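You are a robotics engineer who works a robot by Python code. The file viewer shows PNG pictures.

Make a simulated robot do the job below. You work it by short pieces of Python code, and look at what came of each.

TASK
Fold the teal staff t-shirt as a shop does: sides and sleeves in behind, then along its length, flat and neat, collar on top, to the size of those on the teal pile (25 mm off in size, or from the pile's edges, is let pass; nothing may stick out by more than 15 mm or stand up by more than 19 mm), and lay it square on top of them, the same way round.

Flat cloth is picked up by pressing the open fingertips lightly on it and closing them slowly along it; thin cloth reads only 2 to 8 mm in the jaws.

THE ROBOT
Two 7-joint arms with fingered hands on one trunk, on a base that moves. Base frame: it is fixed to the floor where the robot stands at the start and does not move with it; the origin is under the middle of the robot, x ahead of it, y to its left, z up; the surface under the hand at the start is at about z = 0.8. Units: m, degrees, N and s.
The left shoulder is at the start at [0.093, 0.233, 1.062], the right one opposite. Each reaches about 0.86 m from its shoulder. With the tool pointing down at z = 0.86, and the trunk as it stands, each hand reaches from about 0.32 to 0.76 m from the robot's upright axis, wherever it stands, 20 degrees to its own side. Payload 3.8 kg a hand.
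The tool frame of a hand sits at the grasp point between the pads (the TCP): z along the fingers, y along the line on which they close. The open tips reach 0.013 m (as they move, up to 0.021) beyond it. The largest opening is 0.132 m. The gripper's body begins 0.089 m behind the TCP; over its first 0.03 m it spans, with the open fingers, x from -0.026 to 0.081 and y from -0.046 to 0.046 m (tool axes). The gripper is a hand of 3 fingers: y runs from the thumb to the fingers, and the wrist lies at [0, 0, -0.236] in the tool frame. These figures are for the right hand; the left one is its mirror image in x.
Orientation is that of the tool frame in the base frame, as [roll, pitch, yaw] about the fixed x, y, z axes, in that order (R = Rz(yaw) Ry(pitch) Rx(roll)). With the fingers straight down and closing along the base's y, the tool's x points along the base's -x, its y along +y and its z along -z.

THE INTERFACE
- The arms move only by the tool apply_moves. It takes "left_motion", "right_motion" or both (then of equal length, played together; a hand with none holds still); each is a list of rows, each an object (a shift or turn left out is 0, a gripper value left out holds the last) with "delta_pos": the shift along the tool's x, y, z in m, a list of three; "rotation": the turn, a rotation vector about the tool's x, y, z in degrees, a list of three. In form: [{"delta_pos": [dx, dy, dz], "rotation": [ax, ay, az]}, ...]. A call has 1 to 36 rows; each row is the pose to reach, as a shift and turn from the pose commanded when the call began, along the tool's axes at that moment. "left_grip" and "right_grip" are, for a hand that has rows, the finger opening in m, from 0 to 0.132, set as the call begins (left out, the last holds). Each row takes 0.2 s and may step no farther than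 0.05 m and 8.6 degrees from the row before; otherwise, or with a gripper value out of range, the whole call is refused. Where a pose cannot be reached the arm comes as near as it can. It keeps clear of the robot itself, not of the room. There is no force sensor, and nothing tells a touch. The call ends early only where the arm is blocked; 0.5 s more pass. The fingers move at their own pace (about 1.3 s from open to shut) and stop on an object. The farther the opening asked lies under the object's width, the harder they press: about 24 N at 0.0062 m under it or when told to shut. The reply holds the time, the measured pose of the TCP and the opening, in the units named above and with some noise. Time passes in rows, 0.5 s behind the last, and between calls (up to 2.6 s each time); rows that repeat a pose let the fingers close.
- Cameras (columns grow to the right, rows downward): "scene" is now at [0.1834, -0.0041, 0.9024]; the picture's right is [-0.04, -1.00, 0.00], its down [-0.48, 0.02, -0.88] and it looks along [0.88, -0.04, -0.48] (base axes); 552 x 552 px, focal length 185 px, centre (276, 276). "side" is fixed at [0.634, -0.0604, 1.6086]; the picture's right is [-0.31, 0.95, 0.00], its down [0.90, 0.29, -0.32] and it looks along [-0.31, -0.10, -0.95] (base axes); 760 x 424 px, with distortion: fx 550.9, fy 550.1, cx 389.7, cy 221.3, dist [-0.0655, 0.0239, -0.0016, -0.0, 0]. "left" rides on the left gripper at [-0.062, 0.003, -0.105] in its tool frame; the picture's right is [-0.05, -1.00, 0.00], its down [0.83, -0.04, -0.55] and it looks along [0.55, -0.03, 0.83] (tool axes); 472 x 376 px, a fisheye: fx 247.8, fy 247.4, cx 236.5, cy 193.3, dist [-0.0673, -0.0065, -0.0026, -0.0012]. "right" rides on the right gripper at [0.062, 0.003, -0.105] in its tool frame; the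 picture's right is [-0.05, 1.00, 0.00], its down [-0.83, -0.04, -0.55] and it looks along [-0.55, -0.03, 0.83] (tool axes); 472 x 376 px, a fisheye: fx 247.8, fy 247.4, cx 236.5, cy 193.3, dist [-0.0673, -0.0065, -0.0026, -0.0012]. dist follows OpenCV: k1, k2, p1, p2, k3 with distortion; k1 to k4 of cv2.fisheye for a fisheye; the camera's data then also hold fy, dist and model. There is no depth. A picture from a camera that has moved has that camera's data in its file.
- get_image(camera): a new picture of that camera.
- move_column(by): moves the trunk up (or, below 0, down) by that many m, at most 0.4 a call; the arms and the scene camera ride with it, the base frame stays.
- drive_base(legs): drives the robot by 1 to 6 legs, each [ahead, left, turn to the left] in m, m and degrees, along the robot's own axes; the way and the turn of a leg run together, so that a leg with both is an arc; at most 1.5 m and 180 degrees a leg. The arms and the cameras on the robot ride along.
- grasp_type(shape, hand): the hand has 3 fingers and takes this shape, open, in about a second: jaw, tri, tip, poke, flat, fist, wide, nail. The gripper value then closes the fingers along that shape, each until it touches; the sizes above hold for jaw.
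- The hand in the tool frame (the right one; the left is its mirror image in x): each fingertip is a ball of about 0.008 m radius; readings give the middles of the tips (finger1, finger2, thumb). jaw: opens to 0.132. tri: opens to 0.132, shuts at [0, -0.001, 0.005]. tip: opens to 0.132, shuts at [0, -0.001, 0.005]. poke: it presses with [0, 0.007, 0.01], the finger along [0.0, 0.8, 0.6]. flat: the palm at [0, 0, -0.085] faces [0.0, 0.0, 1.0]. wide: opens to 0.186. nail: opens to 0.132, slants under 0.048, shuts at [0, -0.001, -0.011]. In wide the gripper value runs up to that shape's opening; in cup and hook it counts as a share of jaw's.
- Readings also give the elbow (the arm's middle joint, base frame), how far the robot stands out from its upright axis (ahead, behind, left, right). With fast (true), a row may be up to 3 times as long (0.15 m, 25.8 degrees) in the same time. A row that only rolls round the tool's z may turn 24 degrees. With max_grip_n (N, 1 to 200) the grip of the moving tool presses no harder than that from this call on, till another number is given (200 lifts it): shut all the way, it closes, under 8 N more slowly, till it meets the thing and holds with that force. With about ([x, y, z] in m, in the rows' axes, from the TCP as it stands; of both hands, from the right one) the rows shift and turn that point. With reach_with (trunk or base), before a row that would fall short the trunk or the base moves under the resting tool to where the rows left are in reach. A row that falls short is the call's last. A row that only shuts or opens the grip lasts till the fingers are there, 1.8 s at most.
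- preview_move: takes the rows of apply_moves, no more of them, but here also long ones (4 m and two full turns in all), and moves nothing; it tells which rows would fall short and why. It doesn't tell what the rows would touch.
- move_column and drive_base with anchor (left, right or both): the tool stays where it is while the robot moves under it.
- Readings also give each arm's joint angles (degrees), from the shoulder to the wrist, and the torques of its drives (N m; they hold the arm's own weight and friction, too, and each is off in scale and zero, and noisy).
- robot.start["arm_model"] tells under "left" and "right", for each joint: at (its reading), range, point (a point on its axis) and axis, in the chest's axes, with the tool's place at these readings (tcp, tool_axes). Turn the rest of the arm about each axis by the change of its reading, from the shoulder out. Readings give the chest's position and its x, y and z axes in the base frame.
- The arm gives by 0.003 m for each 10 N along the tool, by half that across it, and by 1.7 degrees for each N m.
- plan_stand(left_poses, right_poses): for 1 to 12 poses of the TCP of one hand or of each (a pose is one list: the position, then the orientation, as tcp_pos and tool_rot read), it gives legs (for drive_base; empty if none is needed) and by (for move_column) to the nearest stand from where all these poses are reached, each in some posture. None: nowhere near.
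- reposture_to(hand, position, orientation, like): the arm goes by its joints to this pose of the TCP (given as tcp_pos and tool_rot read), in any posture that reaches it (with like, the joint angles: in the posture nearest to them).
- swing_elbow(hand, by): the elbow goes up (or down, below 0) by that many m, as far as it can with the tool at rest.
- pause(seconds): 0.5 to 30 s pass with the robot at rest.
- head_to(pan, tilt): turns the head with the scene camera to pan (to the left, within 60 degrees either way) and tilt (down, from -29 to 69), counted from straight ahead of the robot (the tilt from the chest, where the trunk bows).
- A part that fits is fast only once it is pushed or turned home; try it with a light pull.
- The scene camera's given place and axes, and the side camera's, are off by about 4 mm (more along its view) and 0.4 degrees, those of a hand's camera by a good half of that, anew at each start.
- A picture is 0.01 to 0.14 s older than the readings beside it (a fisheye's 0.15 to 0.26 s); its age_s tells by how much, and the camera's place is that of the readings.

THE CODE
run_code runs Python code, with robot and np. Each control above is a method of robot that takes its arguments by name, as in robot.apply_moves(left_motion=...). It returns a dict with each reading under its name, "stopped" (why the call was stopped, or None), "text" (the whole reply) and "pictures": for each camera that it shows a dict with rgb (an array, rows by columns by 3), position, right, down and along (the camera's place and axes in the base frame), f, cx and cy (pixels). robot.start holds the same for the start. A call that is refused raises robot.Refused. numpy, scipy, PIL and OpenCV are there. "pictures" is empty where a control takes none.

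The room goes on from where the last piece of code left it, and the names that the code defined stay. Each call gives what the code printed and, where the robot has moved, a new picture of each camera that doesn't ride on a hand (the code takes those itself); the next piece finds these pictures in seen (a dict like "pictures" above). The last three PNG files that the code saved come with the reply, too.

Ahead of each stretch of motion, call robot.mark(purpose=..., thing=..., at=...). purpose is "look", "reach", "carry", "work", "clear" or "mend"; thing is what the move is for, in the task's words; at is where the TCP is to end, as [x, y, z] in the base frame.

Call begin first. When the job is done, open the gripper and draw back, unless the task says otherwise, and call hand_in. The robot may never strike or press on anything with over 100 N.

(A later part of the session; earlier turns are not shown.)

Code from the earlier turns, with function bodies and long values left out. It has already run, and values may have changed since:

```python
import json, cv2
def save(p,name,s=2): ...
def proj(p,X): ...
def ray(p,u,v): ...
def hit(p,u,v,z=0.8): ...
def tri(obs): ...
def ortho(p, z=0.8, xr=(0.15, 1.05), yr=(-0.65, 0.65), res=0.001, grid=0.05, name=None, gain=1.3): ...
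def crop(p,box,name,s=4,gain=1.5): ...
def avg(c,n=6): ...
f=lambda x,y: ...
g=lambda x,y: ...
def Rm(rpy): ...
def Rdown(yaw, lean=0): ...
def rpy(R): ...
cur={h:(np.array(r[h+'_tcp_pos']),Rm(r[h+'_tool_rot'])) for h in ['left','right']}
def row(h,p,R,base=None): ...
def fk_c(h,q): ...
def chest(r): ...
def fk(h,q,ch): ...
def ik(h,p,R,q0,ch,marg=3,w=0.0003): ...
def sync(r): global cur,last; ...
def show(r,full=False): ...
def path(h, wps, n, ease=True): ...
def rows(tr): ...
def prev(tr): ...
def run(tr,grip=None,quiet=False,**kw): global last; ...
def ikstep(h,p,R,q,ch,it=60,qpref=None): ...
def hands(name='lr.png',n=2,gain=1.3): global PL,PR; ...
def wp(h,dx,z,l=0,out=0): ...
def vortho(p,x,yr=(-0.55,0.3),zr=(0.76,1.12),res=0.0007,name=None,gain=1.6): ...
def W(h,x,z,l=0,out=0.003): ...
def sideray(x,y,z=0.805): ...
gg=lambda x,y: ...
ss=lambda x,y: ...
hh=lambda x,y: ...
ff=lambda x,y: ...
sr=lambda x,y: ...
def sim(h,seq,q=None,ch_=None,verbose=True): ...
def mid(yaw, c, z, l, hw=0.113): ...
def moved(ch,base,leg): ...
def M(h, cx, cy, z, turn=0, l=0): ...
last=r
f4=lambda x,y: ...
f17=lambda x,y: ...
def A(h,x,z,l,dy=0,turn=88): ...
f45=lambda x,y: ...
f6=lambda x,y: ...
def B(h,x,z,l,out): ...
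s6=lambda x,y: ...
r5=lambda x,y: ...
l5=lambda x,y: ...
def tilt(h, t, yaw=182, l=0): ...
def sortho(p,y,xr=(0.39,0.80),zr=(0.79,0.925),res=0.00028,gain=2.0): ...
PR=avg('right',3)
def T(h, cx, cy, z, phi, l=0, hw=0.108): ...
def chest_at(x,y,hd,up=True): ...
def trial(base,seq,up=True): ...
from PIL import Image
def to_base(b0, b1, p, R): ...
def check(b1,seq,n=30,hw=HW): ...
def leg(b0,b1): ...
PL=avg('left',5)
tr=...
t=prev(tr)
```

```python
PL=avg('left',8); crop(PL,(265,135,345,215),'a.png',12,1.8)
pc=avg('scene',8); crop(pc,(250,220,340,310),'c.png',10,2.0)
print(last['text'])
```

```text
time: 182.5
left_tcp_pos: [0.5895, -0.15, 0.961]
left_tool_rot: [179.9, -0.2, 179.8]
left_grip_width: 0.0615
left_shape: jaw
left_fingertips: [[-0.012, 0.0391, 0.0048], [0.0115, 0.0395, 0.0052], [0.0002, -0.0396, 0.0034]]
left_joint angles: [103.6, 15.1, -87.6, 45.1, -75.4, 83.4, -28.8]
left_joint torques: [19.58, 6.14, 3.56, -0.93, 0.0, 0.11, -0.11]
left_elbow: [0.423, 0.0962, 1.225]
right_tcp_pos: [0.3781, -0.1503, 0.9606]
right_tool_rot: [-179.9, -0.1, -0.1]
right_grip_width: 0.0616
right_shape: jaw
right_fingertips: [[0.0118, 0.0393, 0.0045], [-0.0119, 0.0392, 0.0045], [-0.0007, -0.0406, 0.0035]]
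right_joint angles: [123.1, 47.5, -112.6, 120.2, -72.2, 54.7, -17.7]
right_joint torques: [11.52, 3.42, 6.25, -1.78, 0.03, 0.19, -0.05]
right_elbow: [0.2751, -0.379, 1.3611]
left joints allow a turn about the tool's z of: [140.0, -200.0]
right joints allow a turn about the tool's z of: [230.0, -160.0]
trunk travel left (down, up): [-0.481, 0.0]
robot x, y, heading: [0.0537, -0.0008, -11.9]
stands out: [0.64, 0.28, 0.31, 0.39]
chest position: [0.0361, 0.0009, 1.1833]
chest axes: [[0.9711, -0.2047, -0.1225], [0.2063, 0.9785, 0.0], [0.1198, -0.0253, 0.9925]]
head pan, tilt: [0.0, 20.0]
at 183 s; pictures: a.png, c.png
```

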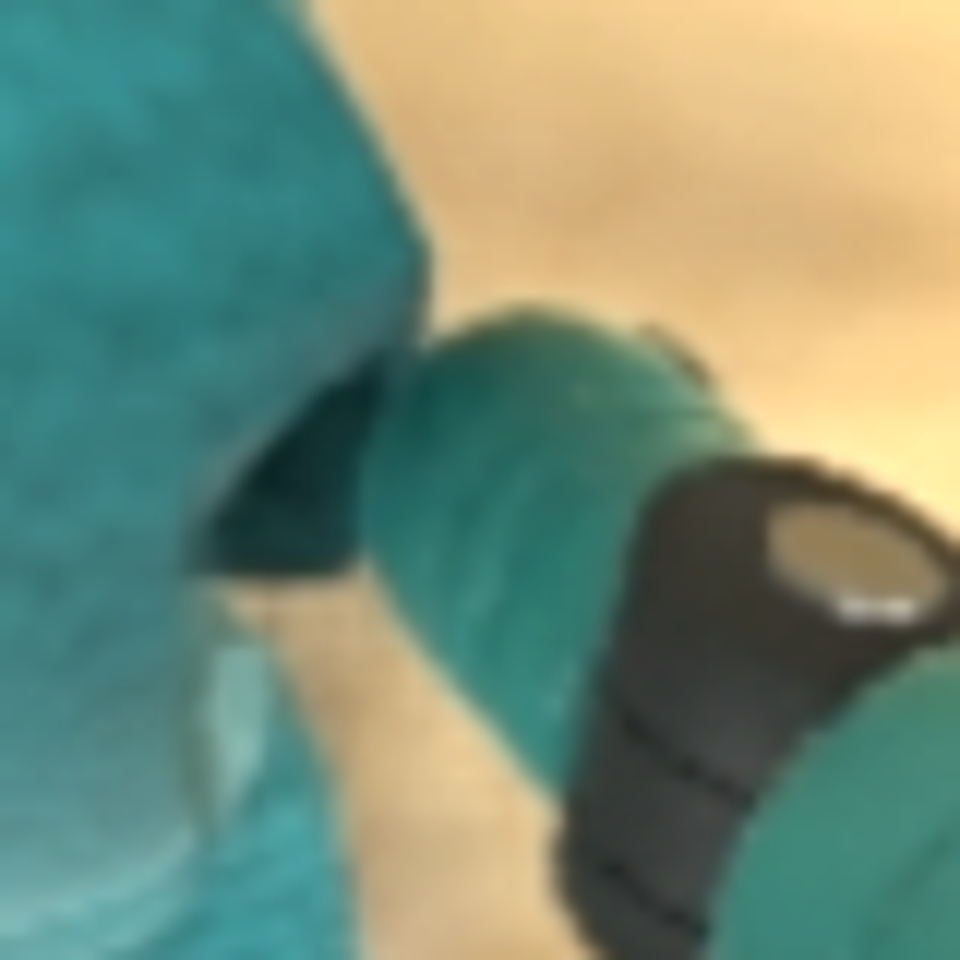

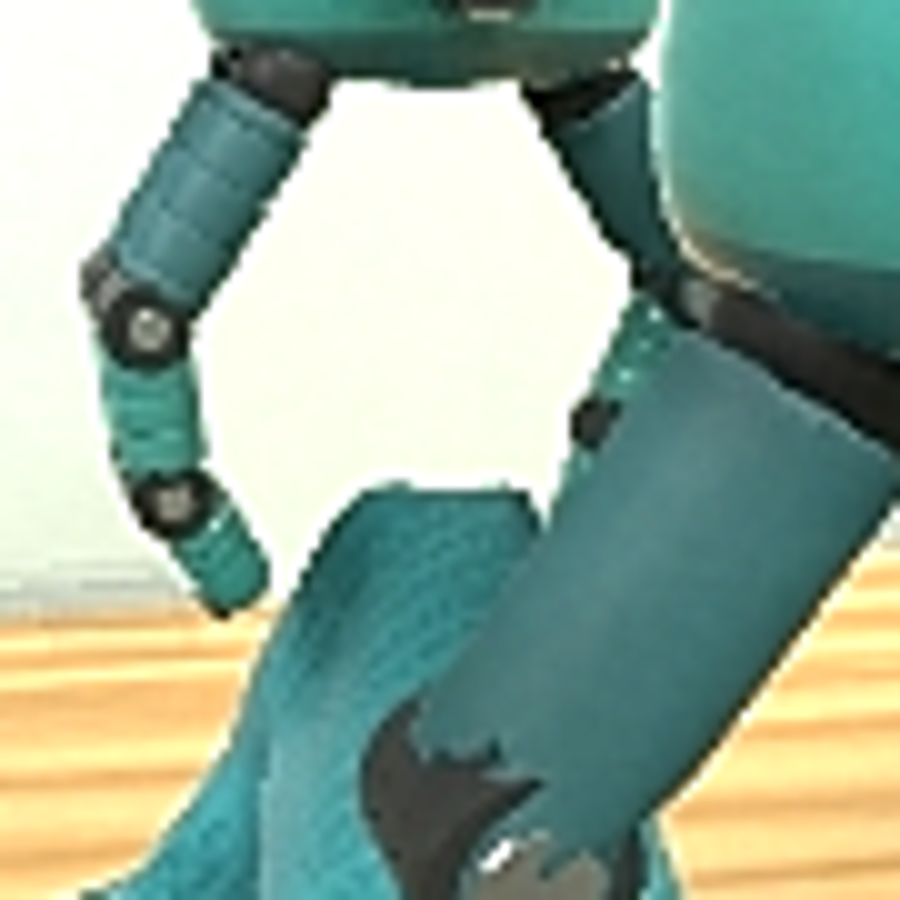

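```python
robot.mark(purpose='mend',thing='teal staff t-shirt (hold it down, free the thumb)',at=[0.445,-0.125,0.819])
tr={'right':path('right',[((0.435,-0.13,0.88),Rdown(-90)),((0.445,-0.125,0.84),Rdown(-90)),((0.445,-0.125,0.819),Rdown(-90))],10)}
t=prev(tr)
if 'every row' in t:
    r=run(tr)
    if not r['stopped']:
        tr={'left':path('left',[((0.597,-0.17,1.005),Rdown(90))],6,ease=False)}
        t=prev(tr)
        if 'every row' in t: r=run(tr)
    hands()
```

```text
every row is in reach
t 185.2 stopped None base [0.0537, -0.0008, -11.9] chest [0.0351, 0.0012, 1.1834]
  left [0.5893, -0.1497, 0.9612] [180.0, -0.2, 179.8] w 0.0617 err [-0.7  0.3  1.2]
     q [103.5, 15.0, -87.7, 44.8, -75.4, 83.4, -28.9] tq [18.34, 6.15, 3.32, -1.15, -0.02, -0.03, -0.06] tips [[-0.012, 0.0391, 0.0048], [0.0115, 0.0395, 0.0052], [0.0002, -0.0396, 0.0034]]
  right [0.4457, -0.1251, 0.8215] [180.0, -0.2, -0.2] w 0.0618 err [ 0.7 -0.1  2.5]
     q [106.4, 30.0, -116.6, 97.0, -79.9, 47.9, -21.0] tq [12.12, 4.41, 4.93, -0.8, -0.04, -0.12, 0.01] tips [[0.0118, 0.0393, 0.0045], [-0.0119, 0.0392, 0.0045], [-0.0007, -0.0406, 0.0035]]
every row is in reach
t 186.9 stopped None base [0.0537, -0.0008, -11.9] chest [0.0355, 0.0011, 1.1834]
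  left [0.5949, -0.1696, 1.0042] [179.7, -0.4, 179.6] w 0.0605 err [-2.1  0.4 -0.8]
     q [107.8, 7.8, -86.0, 29.4, -73.7, 89.6, -35.9] tq [22.05, 8.82, 3.11, -1.95, -0.37, -0.72, 0.02] tips [[-0.012, 0.0391, 0.0048], [0.0115, 0.0395, 0.0052], [-0.0001, -0.0392, 0.0035]]
  right [0.4471, -0.1254, 0.8228] [179.9, -0.5, -0.2] w 0.0621 err [ 2.1 -0.4  3.8]
     q [106.7, 30.0, -116.7, 97.1, -80.2, 47.9, -20.6] tq [10.89, 2.56, 4.46, 0.01, 0.48, -0.05, 0.05] tips [[0.0116, 0.0399, 0.0048], [-0.0117, 0.039, 0.0063], [0.0004, -0.0403, 0.0053]]
at 187 s; pictures: scene, side, lr.png
```

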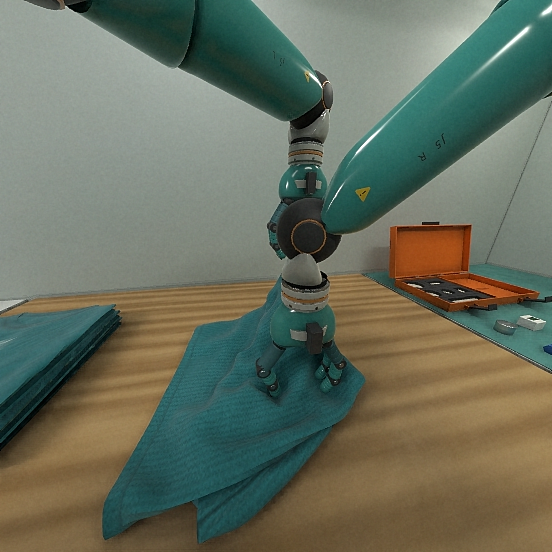

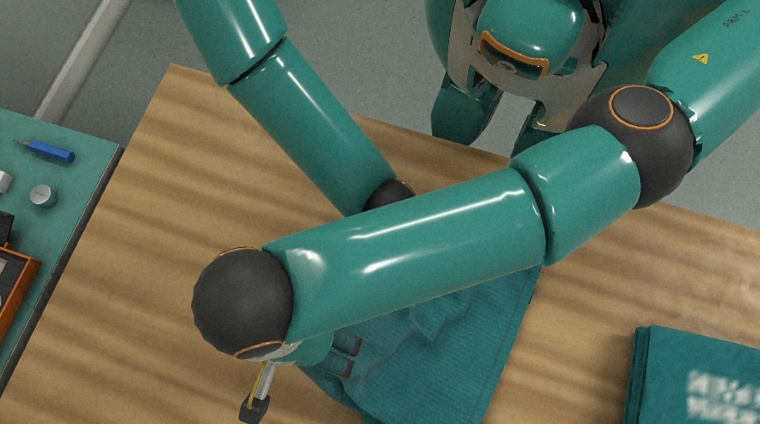

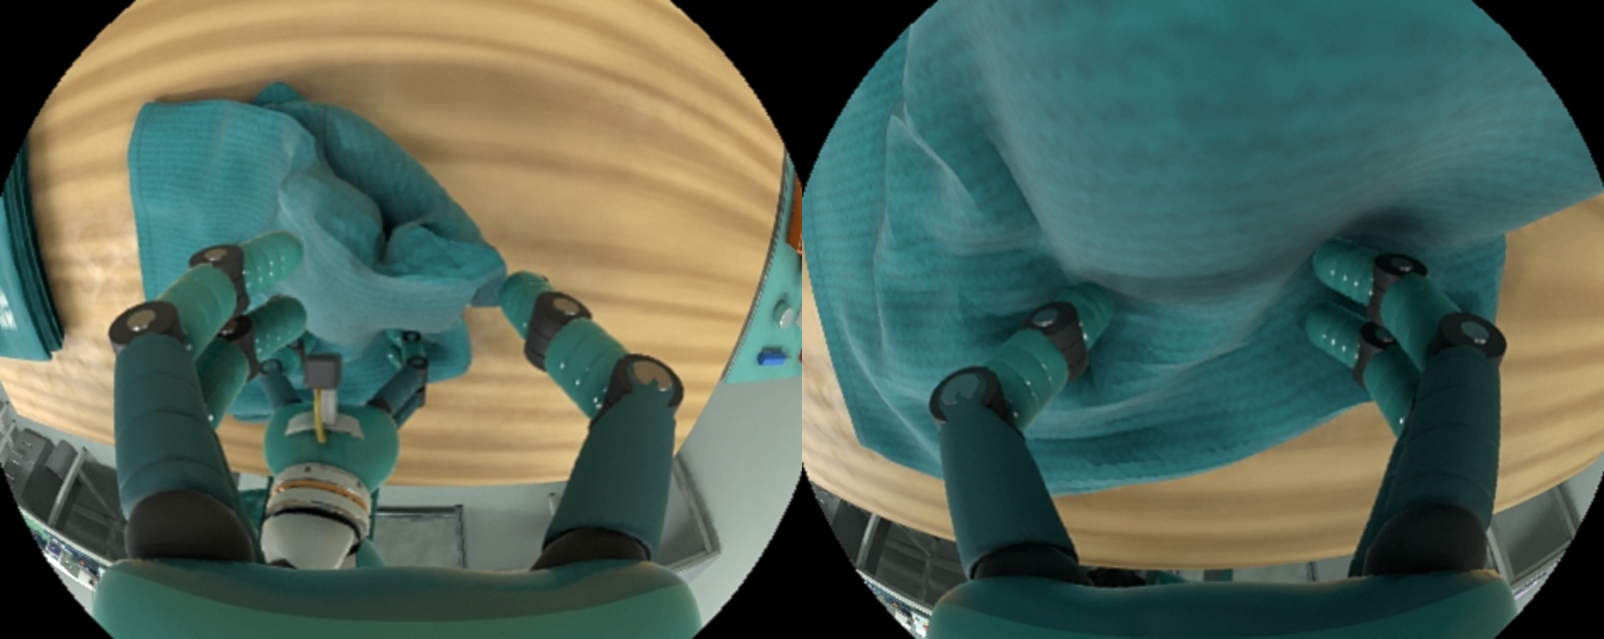

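```python
tr={'left':path('left',[((0.594,-0.192,1.012),Rdown(90,-5))],8,ease=False),
    'right':path('right',[((0.445,-0.125,0.815),Rdown(-90))],2,ease=False)}
tr['right']+= [tr['right'][-1]]*6
t=prev(tr)
if 'every row' in t: r=run(tr)
hands()
crop(avg('left',4),(265,135,345,215),'a.png',10,1.8)
```

```text
every row is in reach
t 190.4 stopped None base [0.0537, -0.0008, -11.9] chest [0.0352, 0.0011, 1.1834]
  left [0.5903, -0.1908, 1.0098] [-175.8, -0.3, 179.8] w 0.0607 err [-3.7  1.2 -2.2]
     q [107.8, 8.3, -84.1, 31.0, -72.7, 86.5, -34.4] tq [23.96, 10.0, 3.89, -2.16, -0.25, -1.58, 0.13] tips [[-0.012, 0.0391, 0.0048], [0.0115, 0.0395, 0.0052], [-0.0001, -0.0392, 0.0035]]
  right [0.4486, -0.1255, 0.8211] [179.6, -0.8, -0.2] w 0.0623 err [ 3.6 -0.5  6.1]
     q [106.6, 29.7, -116.8, 96.8, -80.6, 47.8, -20.3] tq [8.54, 1.82, 3.7, 0.91, 0.74, -0.49, -0.03] tips [[0.0116, 0.0399, 0.0048], [-0.0116, 0.0388, 0.005], [0.0001, -0.0398, 0.0041]]
at 191 s; pictures: scene, side, lr.png, a.png
```

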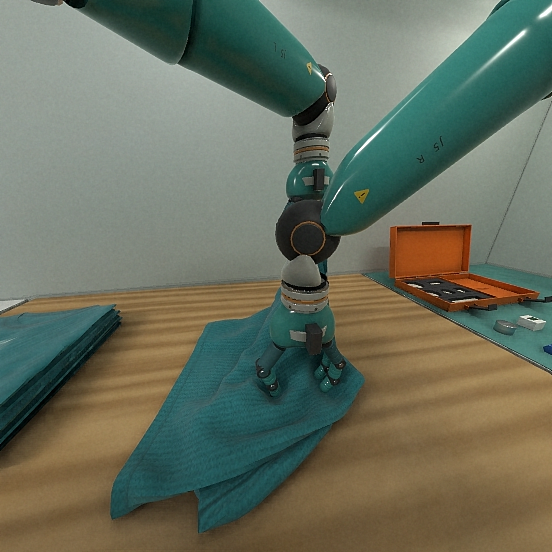

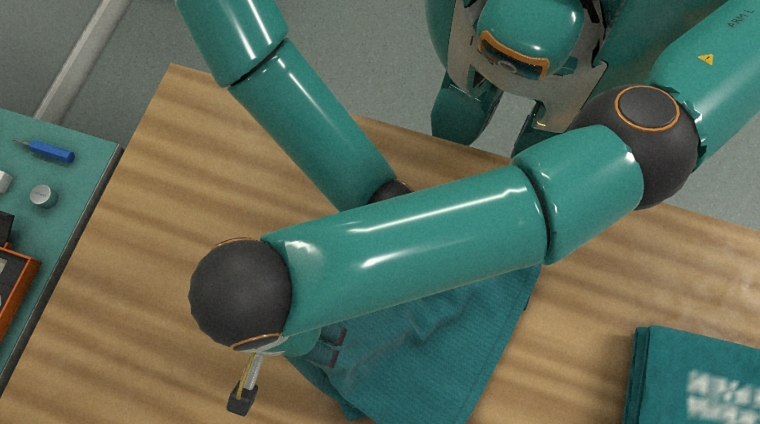

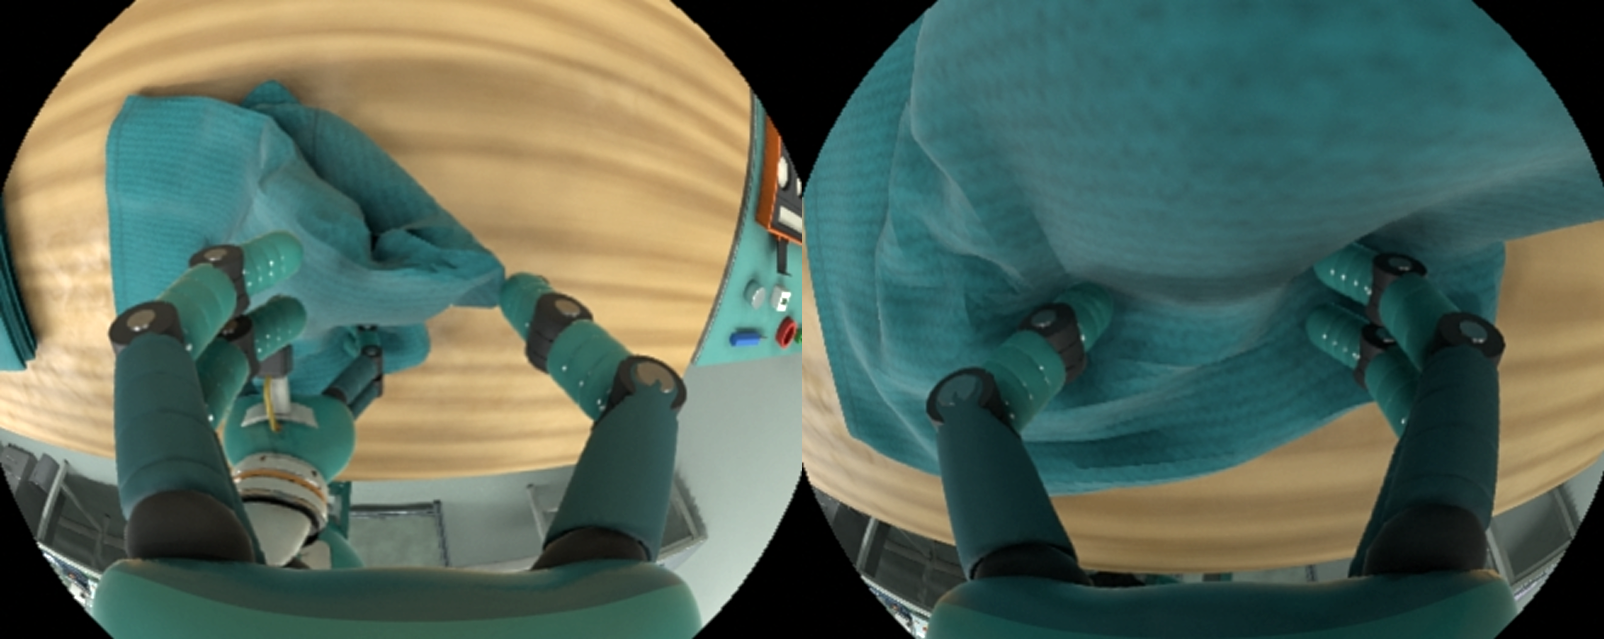

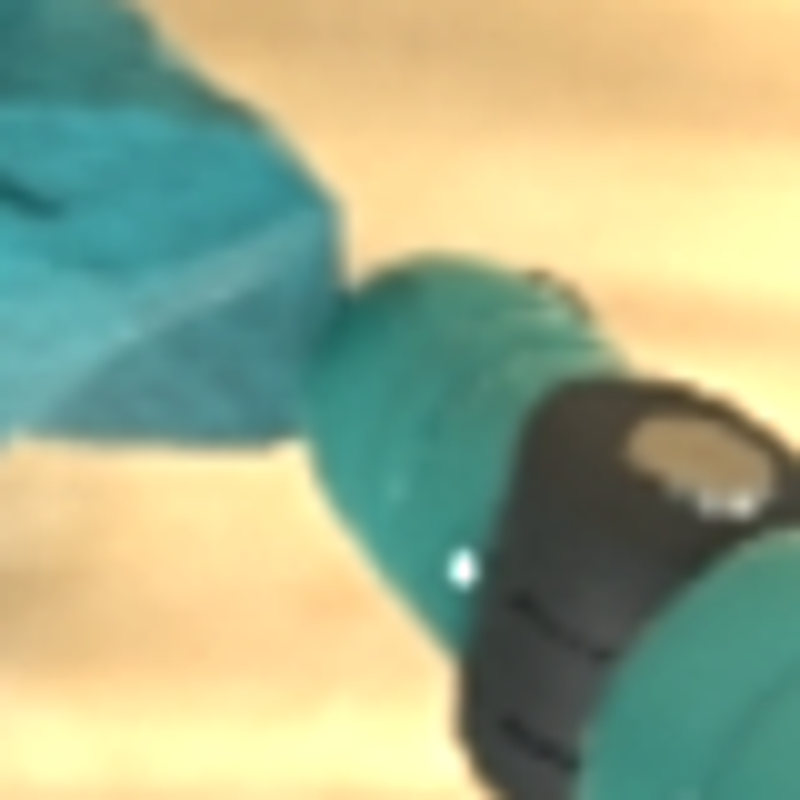

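```python
r=robot.pause(seconds=4); last=r; show(r)
hands()
crop(avg('left',4),(265,135,345,215),'a.png',10,1.8)
```

```text
t 196.1 stopped None base [0.0537, -0.0008, -11.9] chest [0.0353, 0.0012, 1.1834]
  left [0.5905, -0.1907, 1.0101] [-175.7, -0.3, 179.8] w 0.0617 err [-3.5  1.3 -1.9]
     q [107.9, 8.3, -84.1, 31.0, -72.7, 86.5, -34.4] tq [23.94, 9.71, 3.83, -2.08, -0.22, -1.41, 0.06] tips [[-0.012, 0.0391, 0.0048], [0.0115, 0.0395, 0.0052], [-0.0004, -0.0396, 0.0044]]
  right [0.4485, -0.1254, 0.821] [179.6, -0.8, -0.1] w 0.063 err [ 3.5 -0.4  6. ]
     q [106.6, 29.7, -116.8, 96.8, -80.6, 47.8, -20.3] tq [8.99, 1.06, 3.67, 0.46, 0.8, -0.37, -0.03] tips [[0.0118, 0.0388, 0.005], [-0.0116, 0.0388, 0.005], [0.0001, -0.0404, 0.0042]]
at 197 s; pictures: scene, side, lr.png, a.png
```

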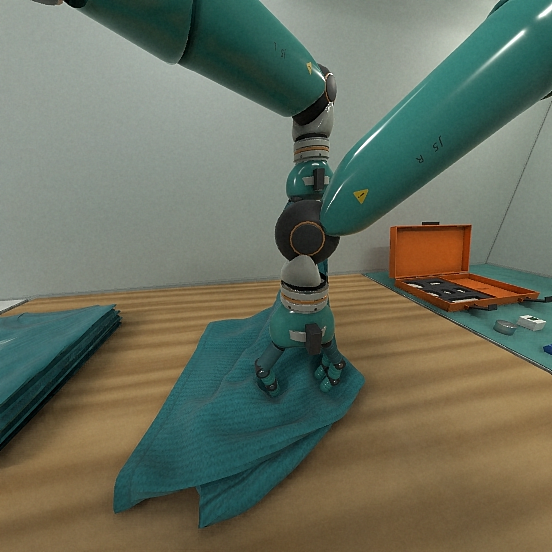

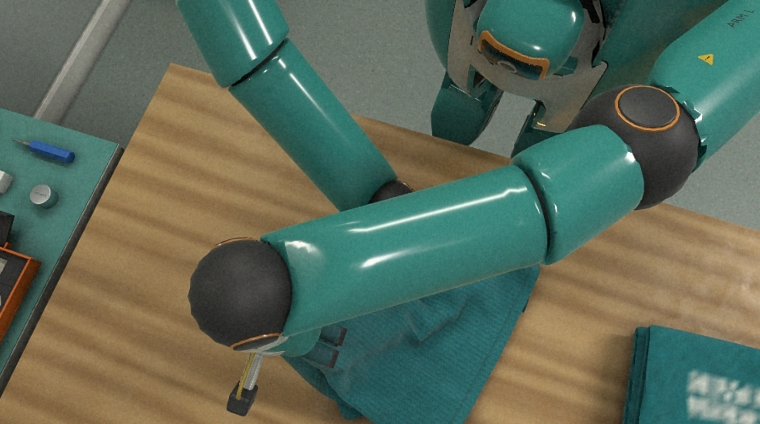

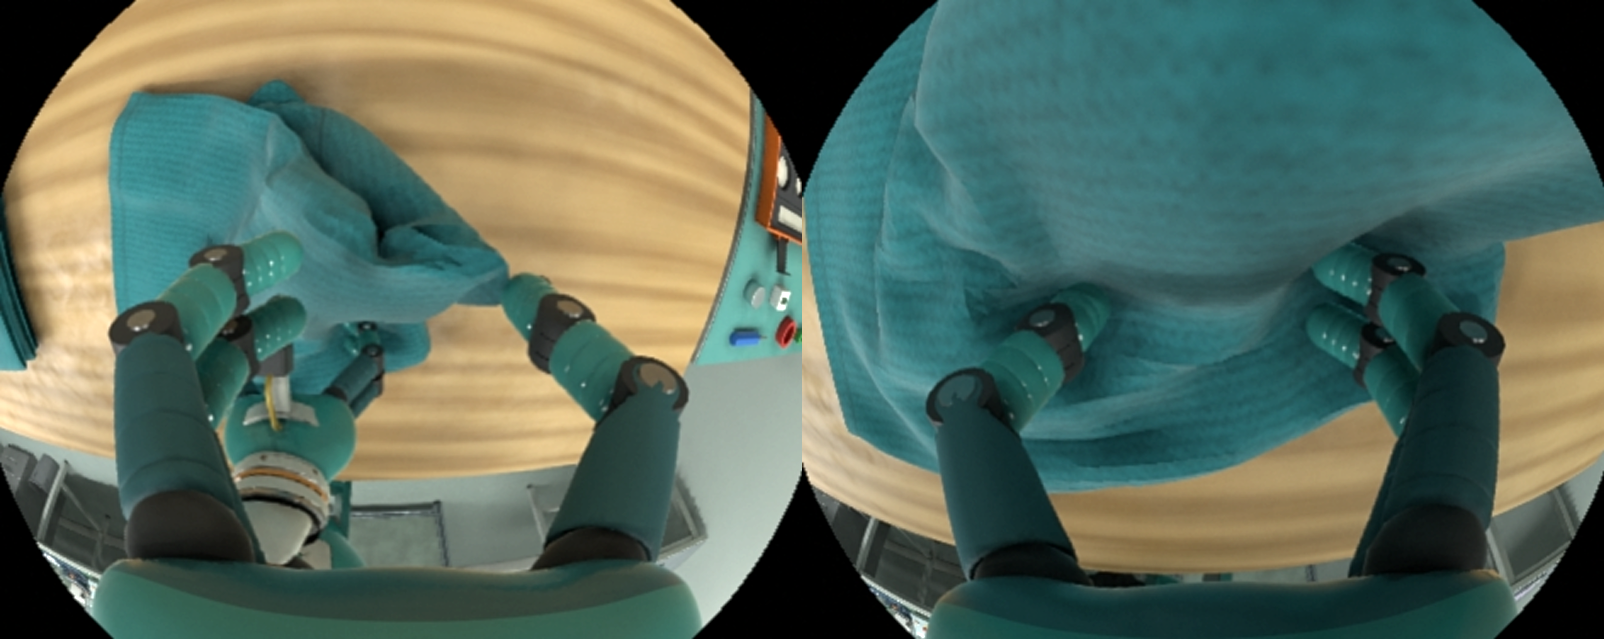

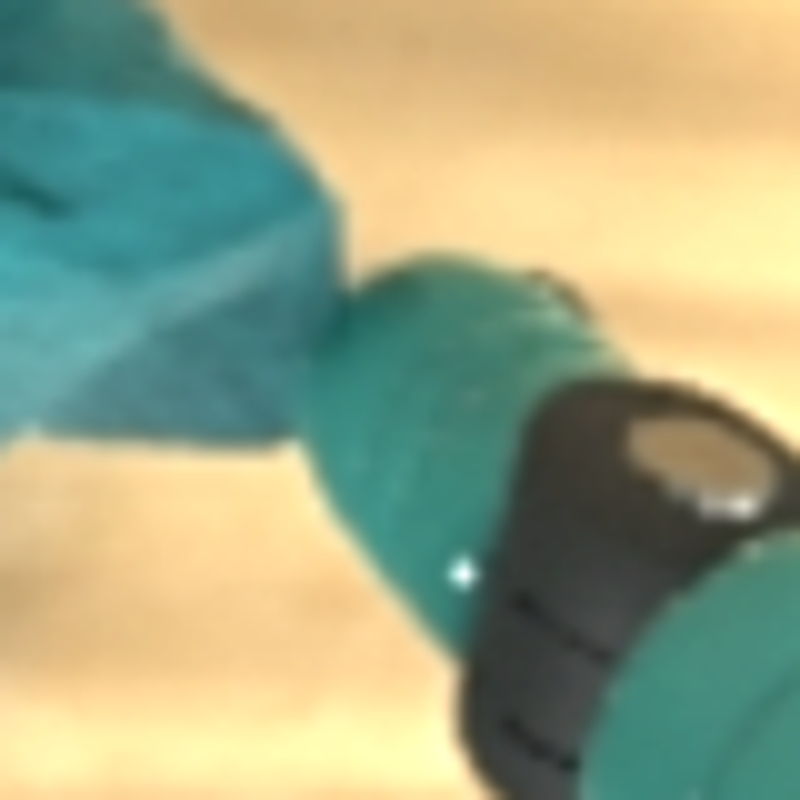

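```python
tr={'left':[cur['left']]*9}
r=run(tr,grip=0,max_grip_n=6)
a=avg('left',2)
tr={'left':[cur['left']]*4}
r=run(tr,grip=0.09)
b=avg('left',2)
Image.fromarray(np.hstack([cv2.resize(np.clip(p['rgb'][90:260,180:380]*1.5,0,255).astype(np.uint8),None,fx=4,fy=4,interpolation=cv2.INTER_CUBIC) for p in (a,b)])).save('a.png')
hands()
```

```text
t 200.8 stopped None base [0.0537, -0.0008, -11.9] chest [0.0353, 0.0012, 1.1834]
  left [0.5917, -0.1921, 1.012] [-175.1, -0.2, -179.9] w 0.0 err [-2.3 -0.1  0. ]
     q [107.9, 8.6, -83.9, 31.3, -72.6, 86.0, -34.1] tq [21.26, 9.35, 2.89, -1.77, -0.4, -0.56, -0.11] tips [[-0.0122, 0.0079, 0.0071], [0.0119, 0.0015, 0.0037], [-0.0003, -0.0046, 0.0069]]
  right [0.448, -0.1245, 0.8203] [179.7, -0.7, -0.1] w 0.062 err [3.  0.5 5.3]
     q [106.5, 29.6, -116.8, 96.7, -80.5, 47.8, -20.4] tq [9.07, 2.67, 3.44, 0.27, 0.59, -0.07, -0.03] tips [[0.0118, 0.0388, 0.005], [-0.0116, 0.0388, 0.005], [-0.0003, -0.0396, 0.0047]]
t 203.2 stopped None base [0.0537, -0.0008, -11.9] chest [0.0354, 0.0011, 1.1834]
  left [0.5909, -0.1908, 1.0104] [-175.9, -0.2, 179.7] w 0.0906 err [-3.1  1.2 -1.6]
     q [107.9, 8.2, -84.1, 30.8, -72.7, 86.7, -34.5] tq [22.94, 9.84, 3.83, -1.96, -0.1, -1.43, 0.15] tips [[-0.0118, 0.0524, 0.0052], [0.0117, 0.0537, 0.0068], [-0.0005, -0.054, 0.0039]]
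  right [0.4487, -0.126, 0.8206] [179.6, -0.8, -0.2] w 0.062 err [ 3.7 -1.   5.6]
     q [106.5, 29.7, -116.8, 96.7, -80.6, 47.8, -20.4] tq [8.48, 1.7, 4.63, 0.74, 0.88, -0.65, -0.05] tips [[0.012, 0.0393, 0.0051], [-0.0116, 0.0388, 0.005], [-0.0003, -0.0396, 0.0047]]
at 204 s; pictures: scene, side, a.png, lr.png
```

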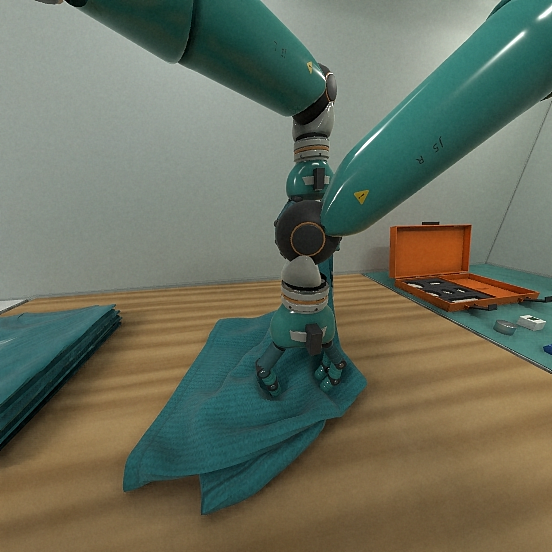

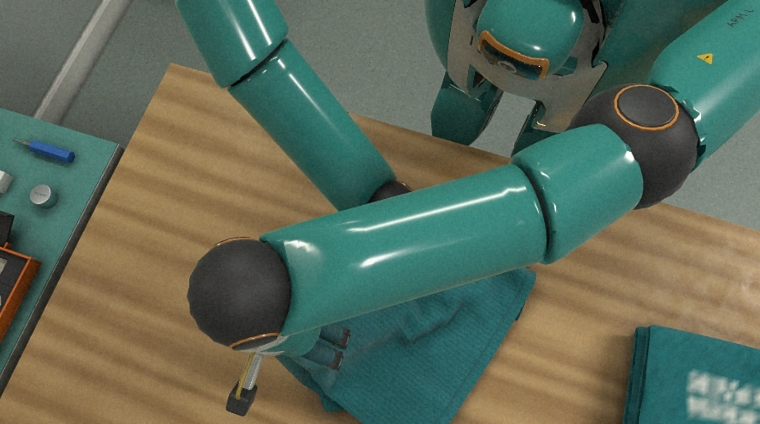

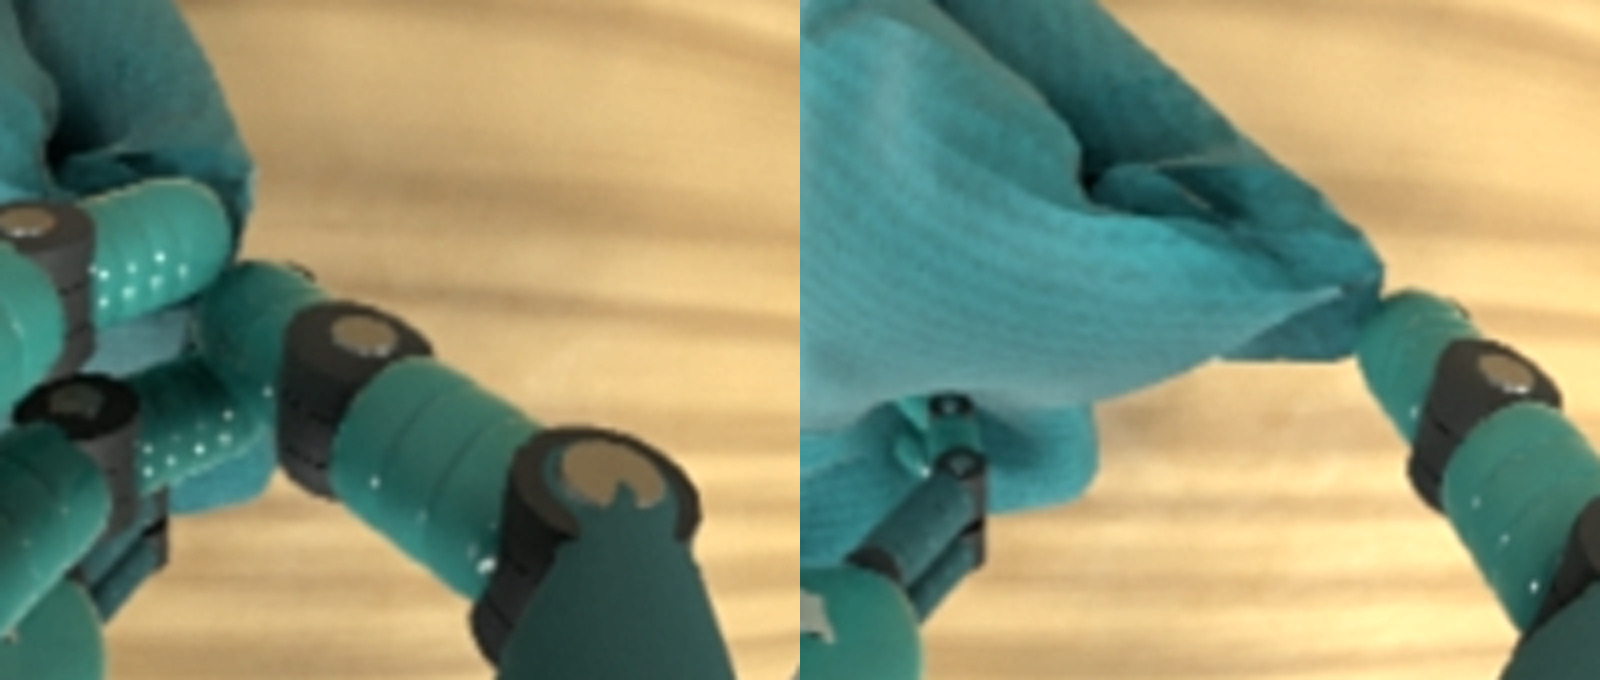

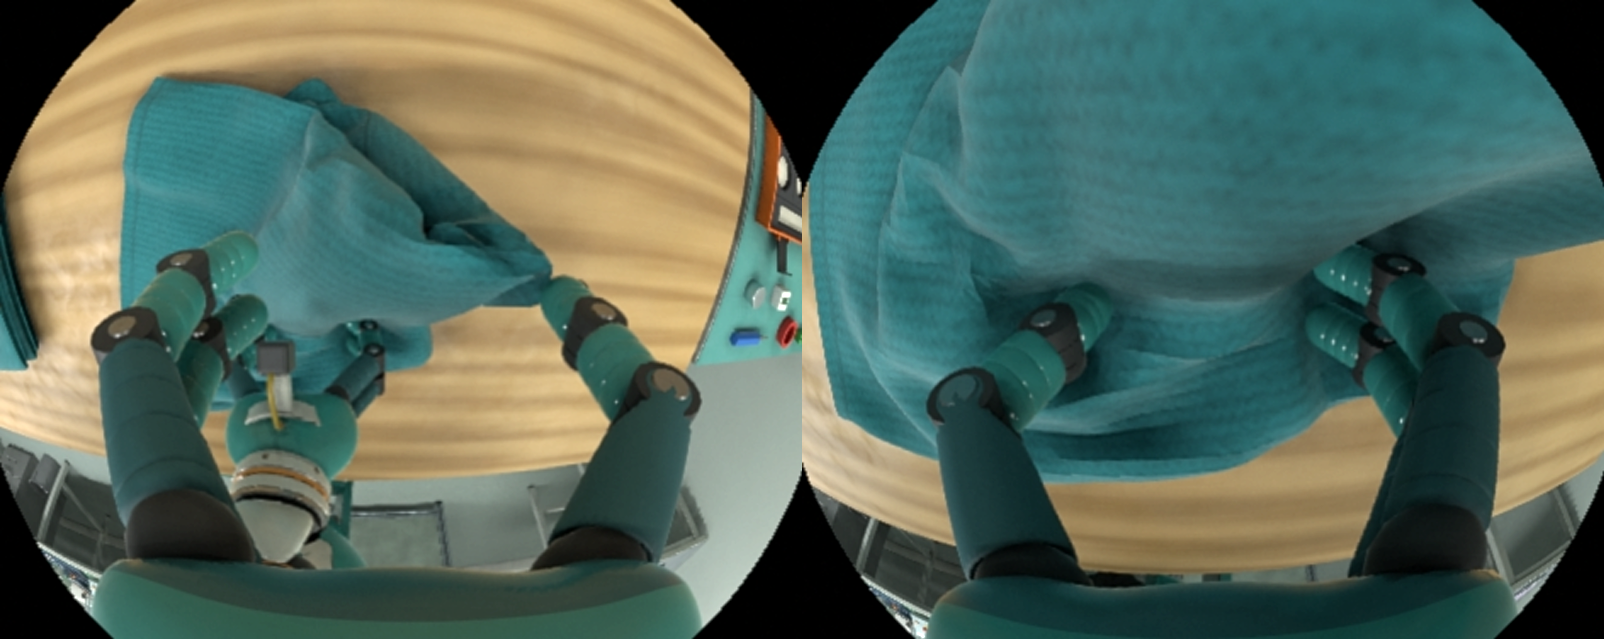

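```python
tr={'left':[cur['left']]*2+path('left',[((0.594,-0.205,1.04),Rdown(90,-12))],8,ease=False),
    'right':path('right',[((0.445,-0.125,0.810),Rdown(-90))],2,ease=False)}
tr['right']+= [tr['right'][-1]]*8
t=prev(tr)
if 'every row' in t: r=run(tr)
hands()
```

```text
every row is in reach
t 206.1 stopped None base [0.0537, -0.0008, -11.9] chest [0.0352, 0.0014, 1.1833]
  left [0.5891, -0.2019, 1.0333] [-170.0, -0.6, 179.2] w 0.089 err [-4.9  3.1 -6.7]
     q [108.3, 12.3, -81.3, 36.5, -71.1, 83.7, -33.0] tq [29.51, 11.49, 7.18, -3.97, 0.08, -3.4, 0.22] tips [[-0.0118, 0.0524, 0.0052], [0.0117, 0.0537, 0.0068], [0.0006, -0.0525, 0.0033]]
  right [0.4516, -0.1271, 0.8204] [179.3, -1.3, -0.2] w 0.0611 err [ 6.6 -2.1 10.4]
     q [106.6, 29.6, -117.0, 96.5, -81.2, 47.8, -20.0] tq [4.81, -1.28, 2.42, 2.31, 1.56, -1.07, 0.02] tips [[0.0122, 0.0391, 0.0051], [-0.0122, 0.039, 0.0062], [0.0003, -0.0377, 0.0041]]
at 206 s; pictures: scene, side, lr.png
```

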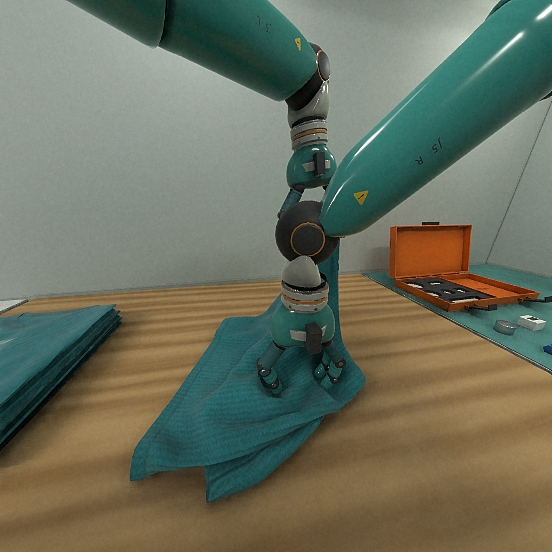

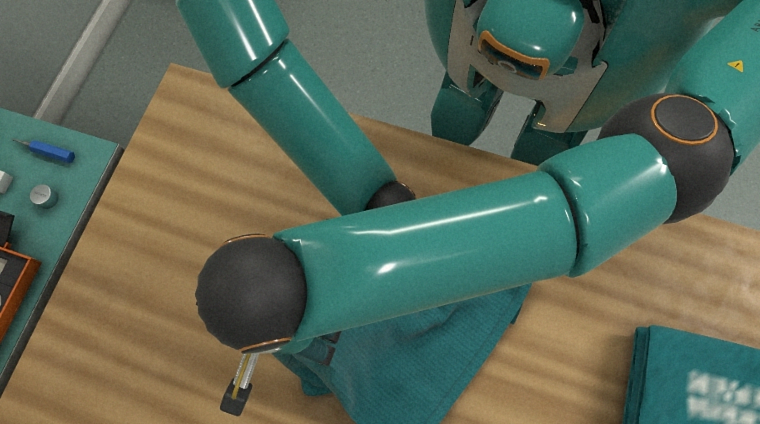

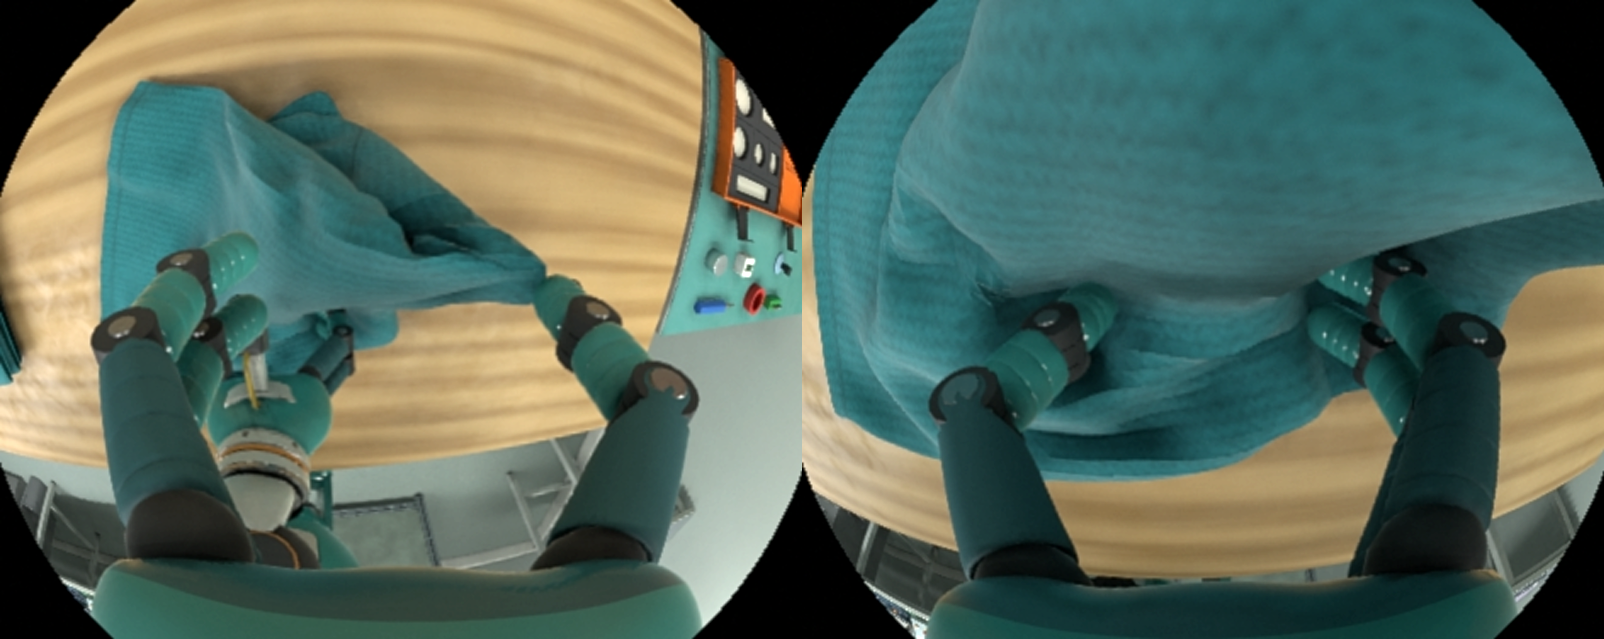

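```python
PL=avg('left',8); crop(PL,(280,135,360,215),'a.png',12,1.8)
pc=avg('scene',8); crop(pc,(270,170,370,300),'c.png',8,2.0)
```

```text
at 209 s; pictures: a.png, c.png
```

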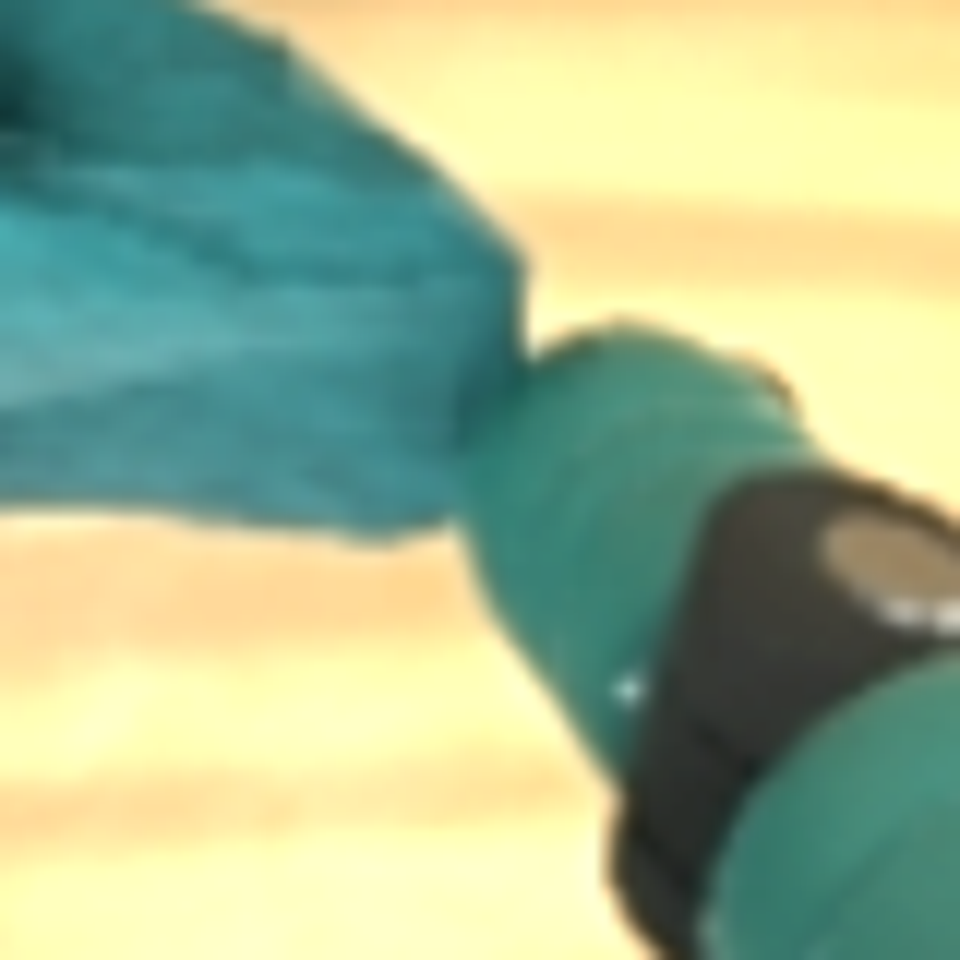

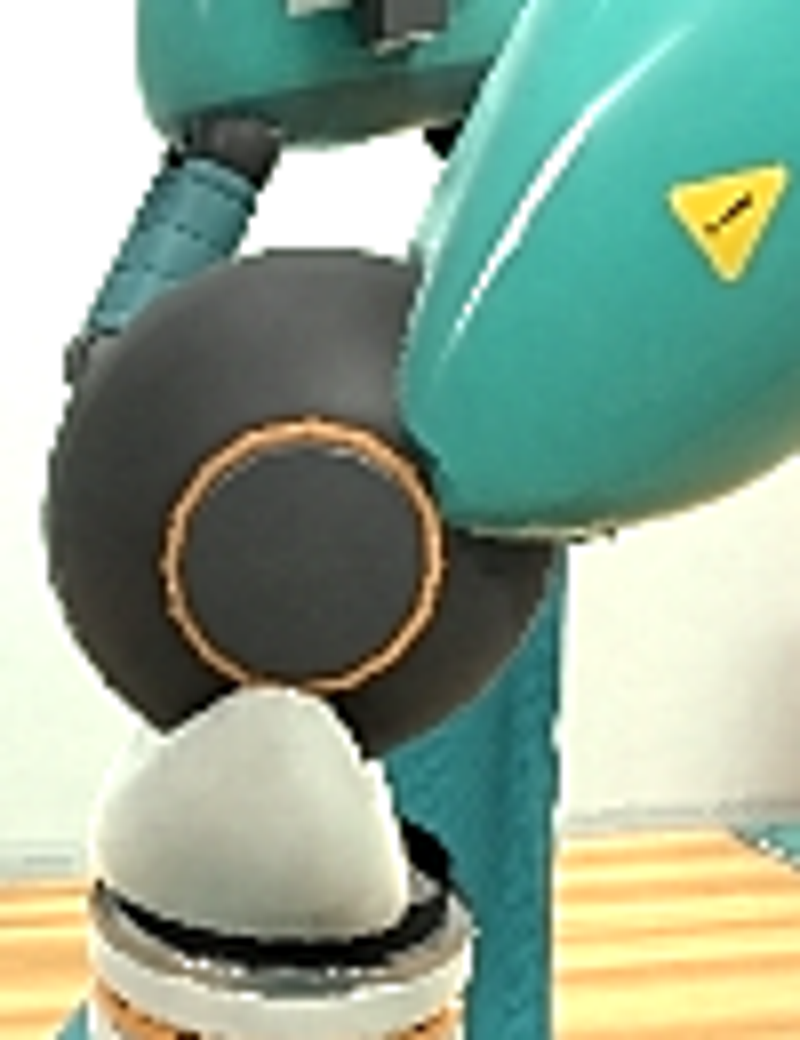

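```python
def tipl(w): return np.array([0,-(0.009+w/2),0.004])
tip=cur['left'][0]+cur['left'][1]@tipl(0.09); print(tip,cur['left'][0])
def about_tip(tip,R,w): return (tip-R@tipl(w),R)
w=0.05
wps=[about_tip(tip,Rdown(90,-12),w)]+[about_tip(tip+[0,0,-0.004],Rdown(y,l),w) for y,l in [(110,-14),(135,-16),(160,-18),(180,-20)]]
tr={'left':path('left',wps[:1],2,ease=False)}
c0=cur['left']; cur['left']=wps[0]; tr['left']+=path('left',wps[1:],14); cur['left']=c0
t=prev(tr)
if 'every row' in t:
    r=run(tr,grip=w)
    hands()
```

```text
[ 0.594 -0.259  1.047] [ 0.594 -0.205  1.04 ]
every row is in reach
t 215.5 stopped None base [0.0537, -0.0008, -11.9] chest [0.0352, 0.0014, 1.1834]
  left [0.5546, -0.2563, 1.0297] [-161.3, 0.4, -90.0] w 0.0513 err [-6.1  2.4 -5.7]
     q [117.9, 2.2, -94.6, 43.2, -78.6, 78.4, 75.8] tq [27.1, 14.11, 4.76, -6.56, -2.99, -2.48, -0.17] tips [[-0.0125, 0.0333, 0.005], [0.012, 0.0335, 0.0063], [0.0, -0.0353, 0.0031]]
  right [0.4518, -0.1273, 0.8204] [179.3, -1.3, -0.2] w 0.0621 err [ 6.8 -2.3 10.4]
     q [106.5, 29.6, -117.0, 96.4, -81.1, 47.8, -20.1] tq [5.1, -1.87, 3.05, 2.21, 1.52, -1.26, 0.02] tips [[0.0123, 0.0398, 0.0047], [-0.0129, 0.0387, 0.0045], [0.0007, -0.0386, 0.0047]]
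at 216 s; pictures: scene, side, lr.png
```

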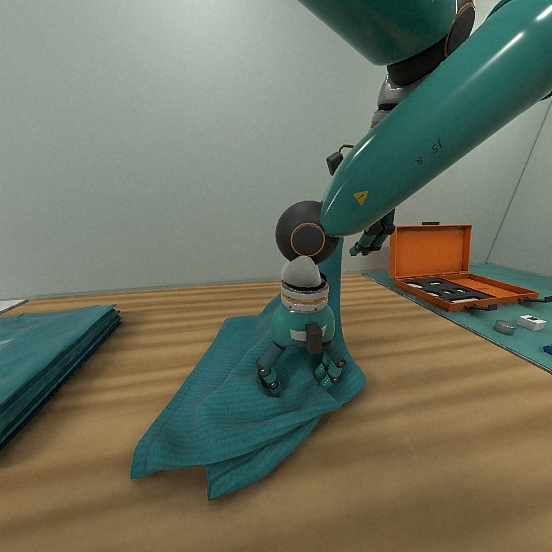

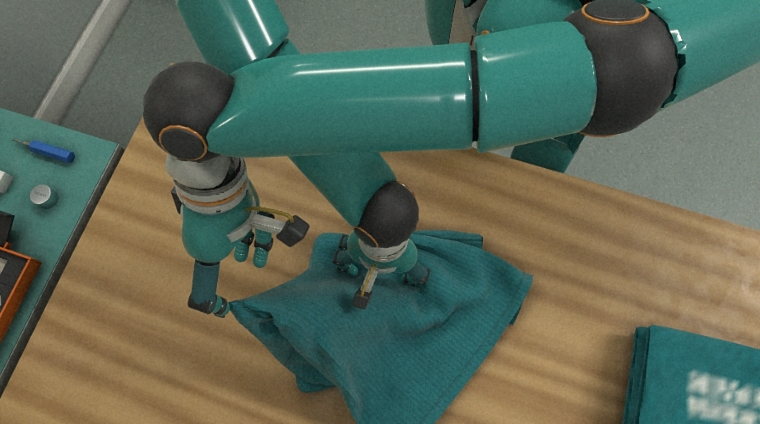

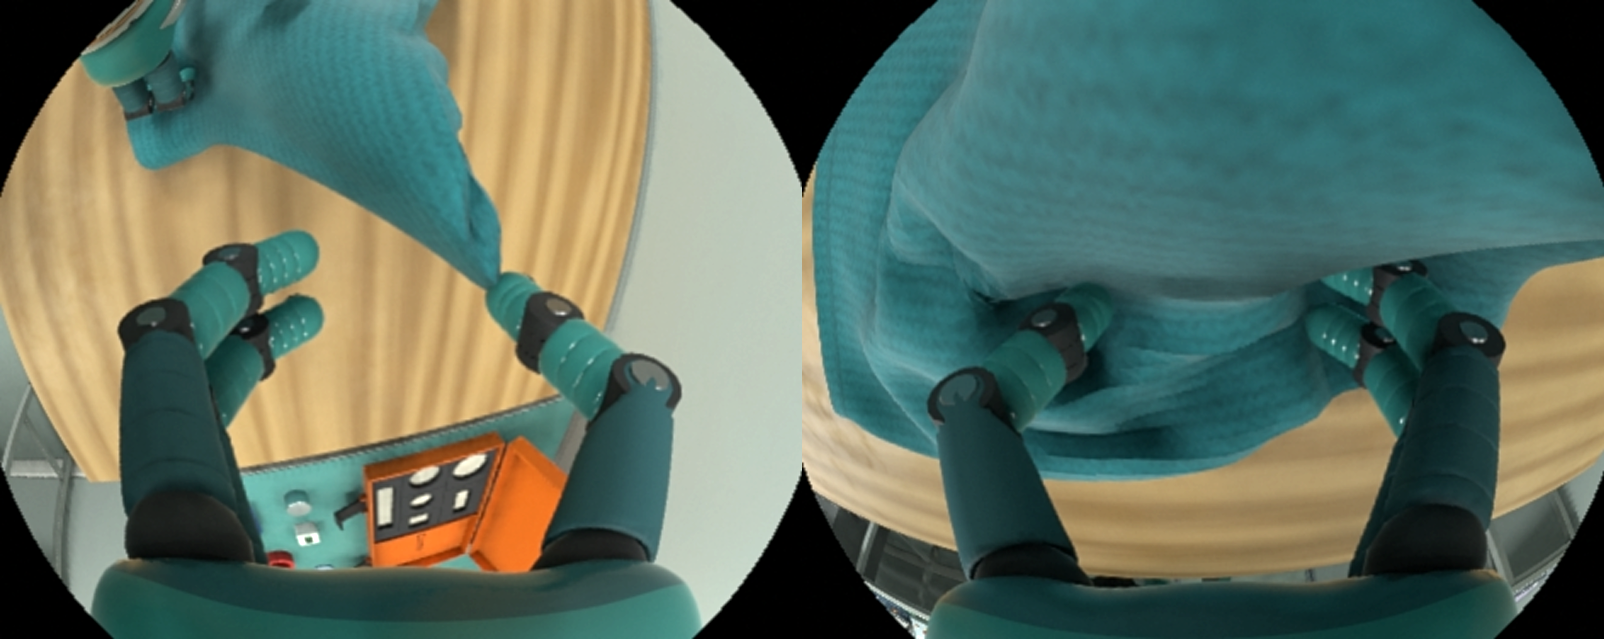

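```python
PL=avg('left',8); crop(PL,(260,130,340,210),'a.png',12,1.6)
ps=avg('side',8); crop(ps,(180,270,270,350),'b.png',11,1.8)
```

```text
at 219 s; pictures: a.png, b.png
```

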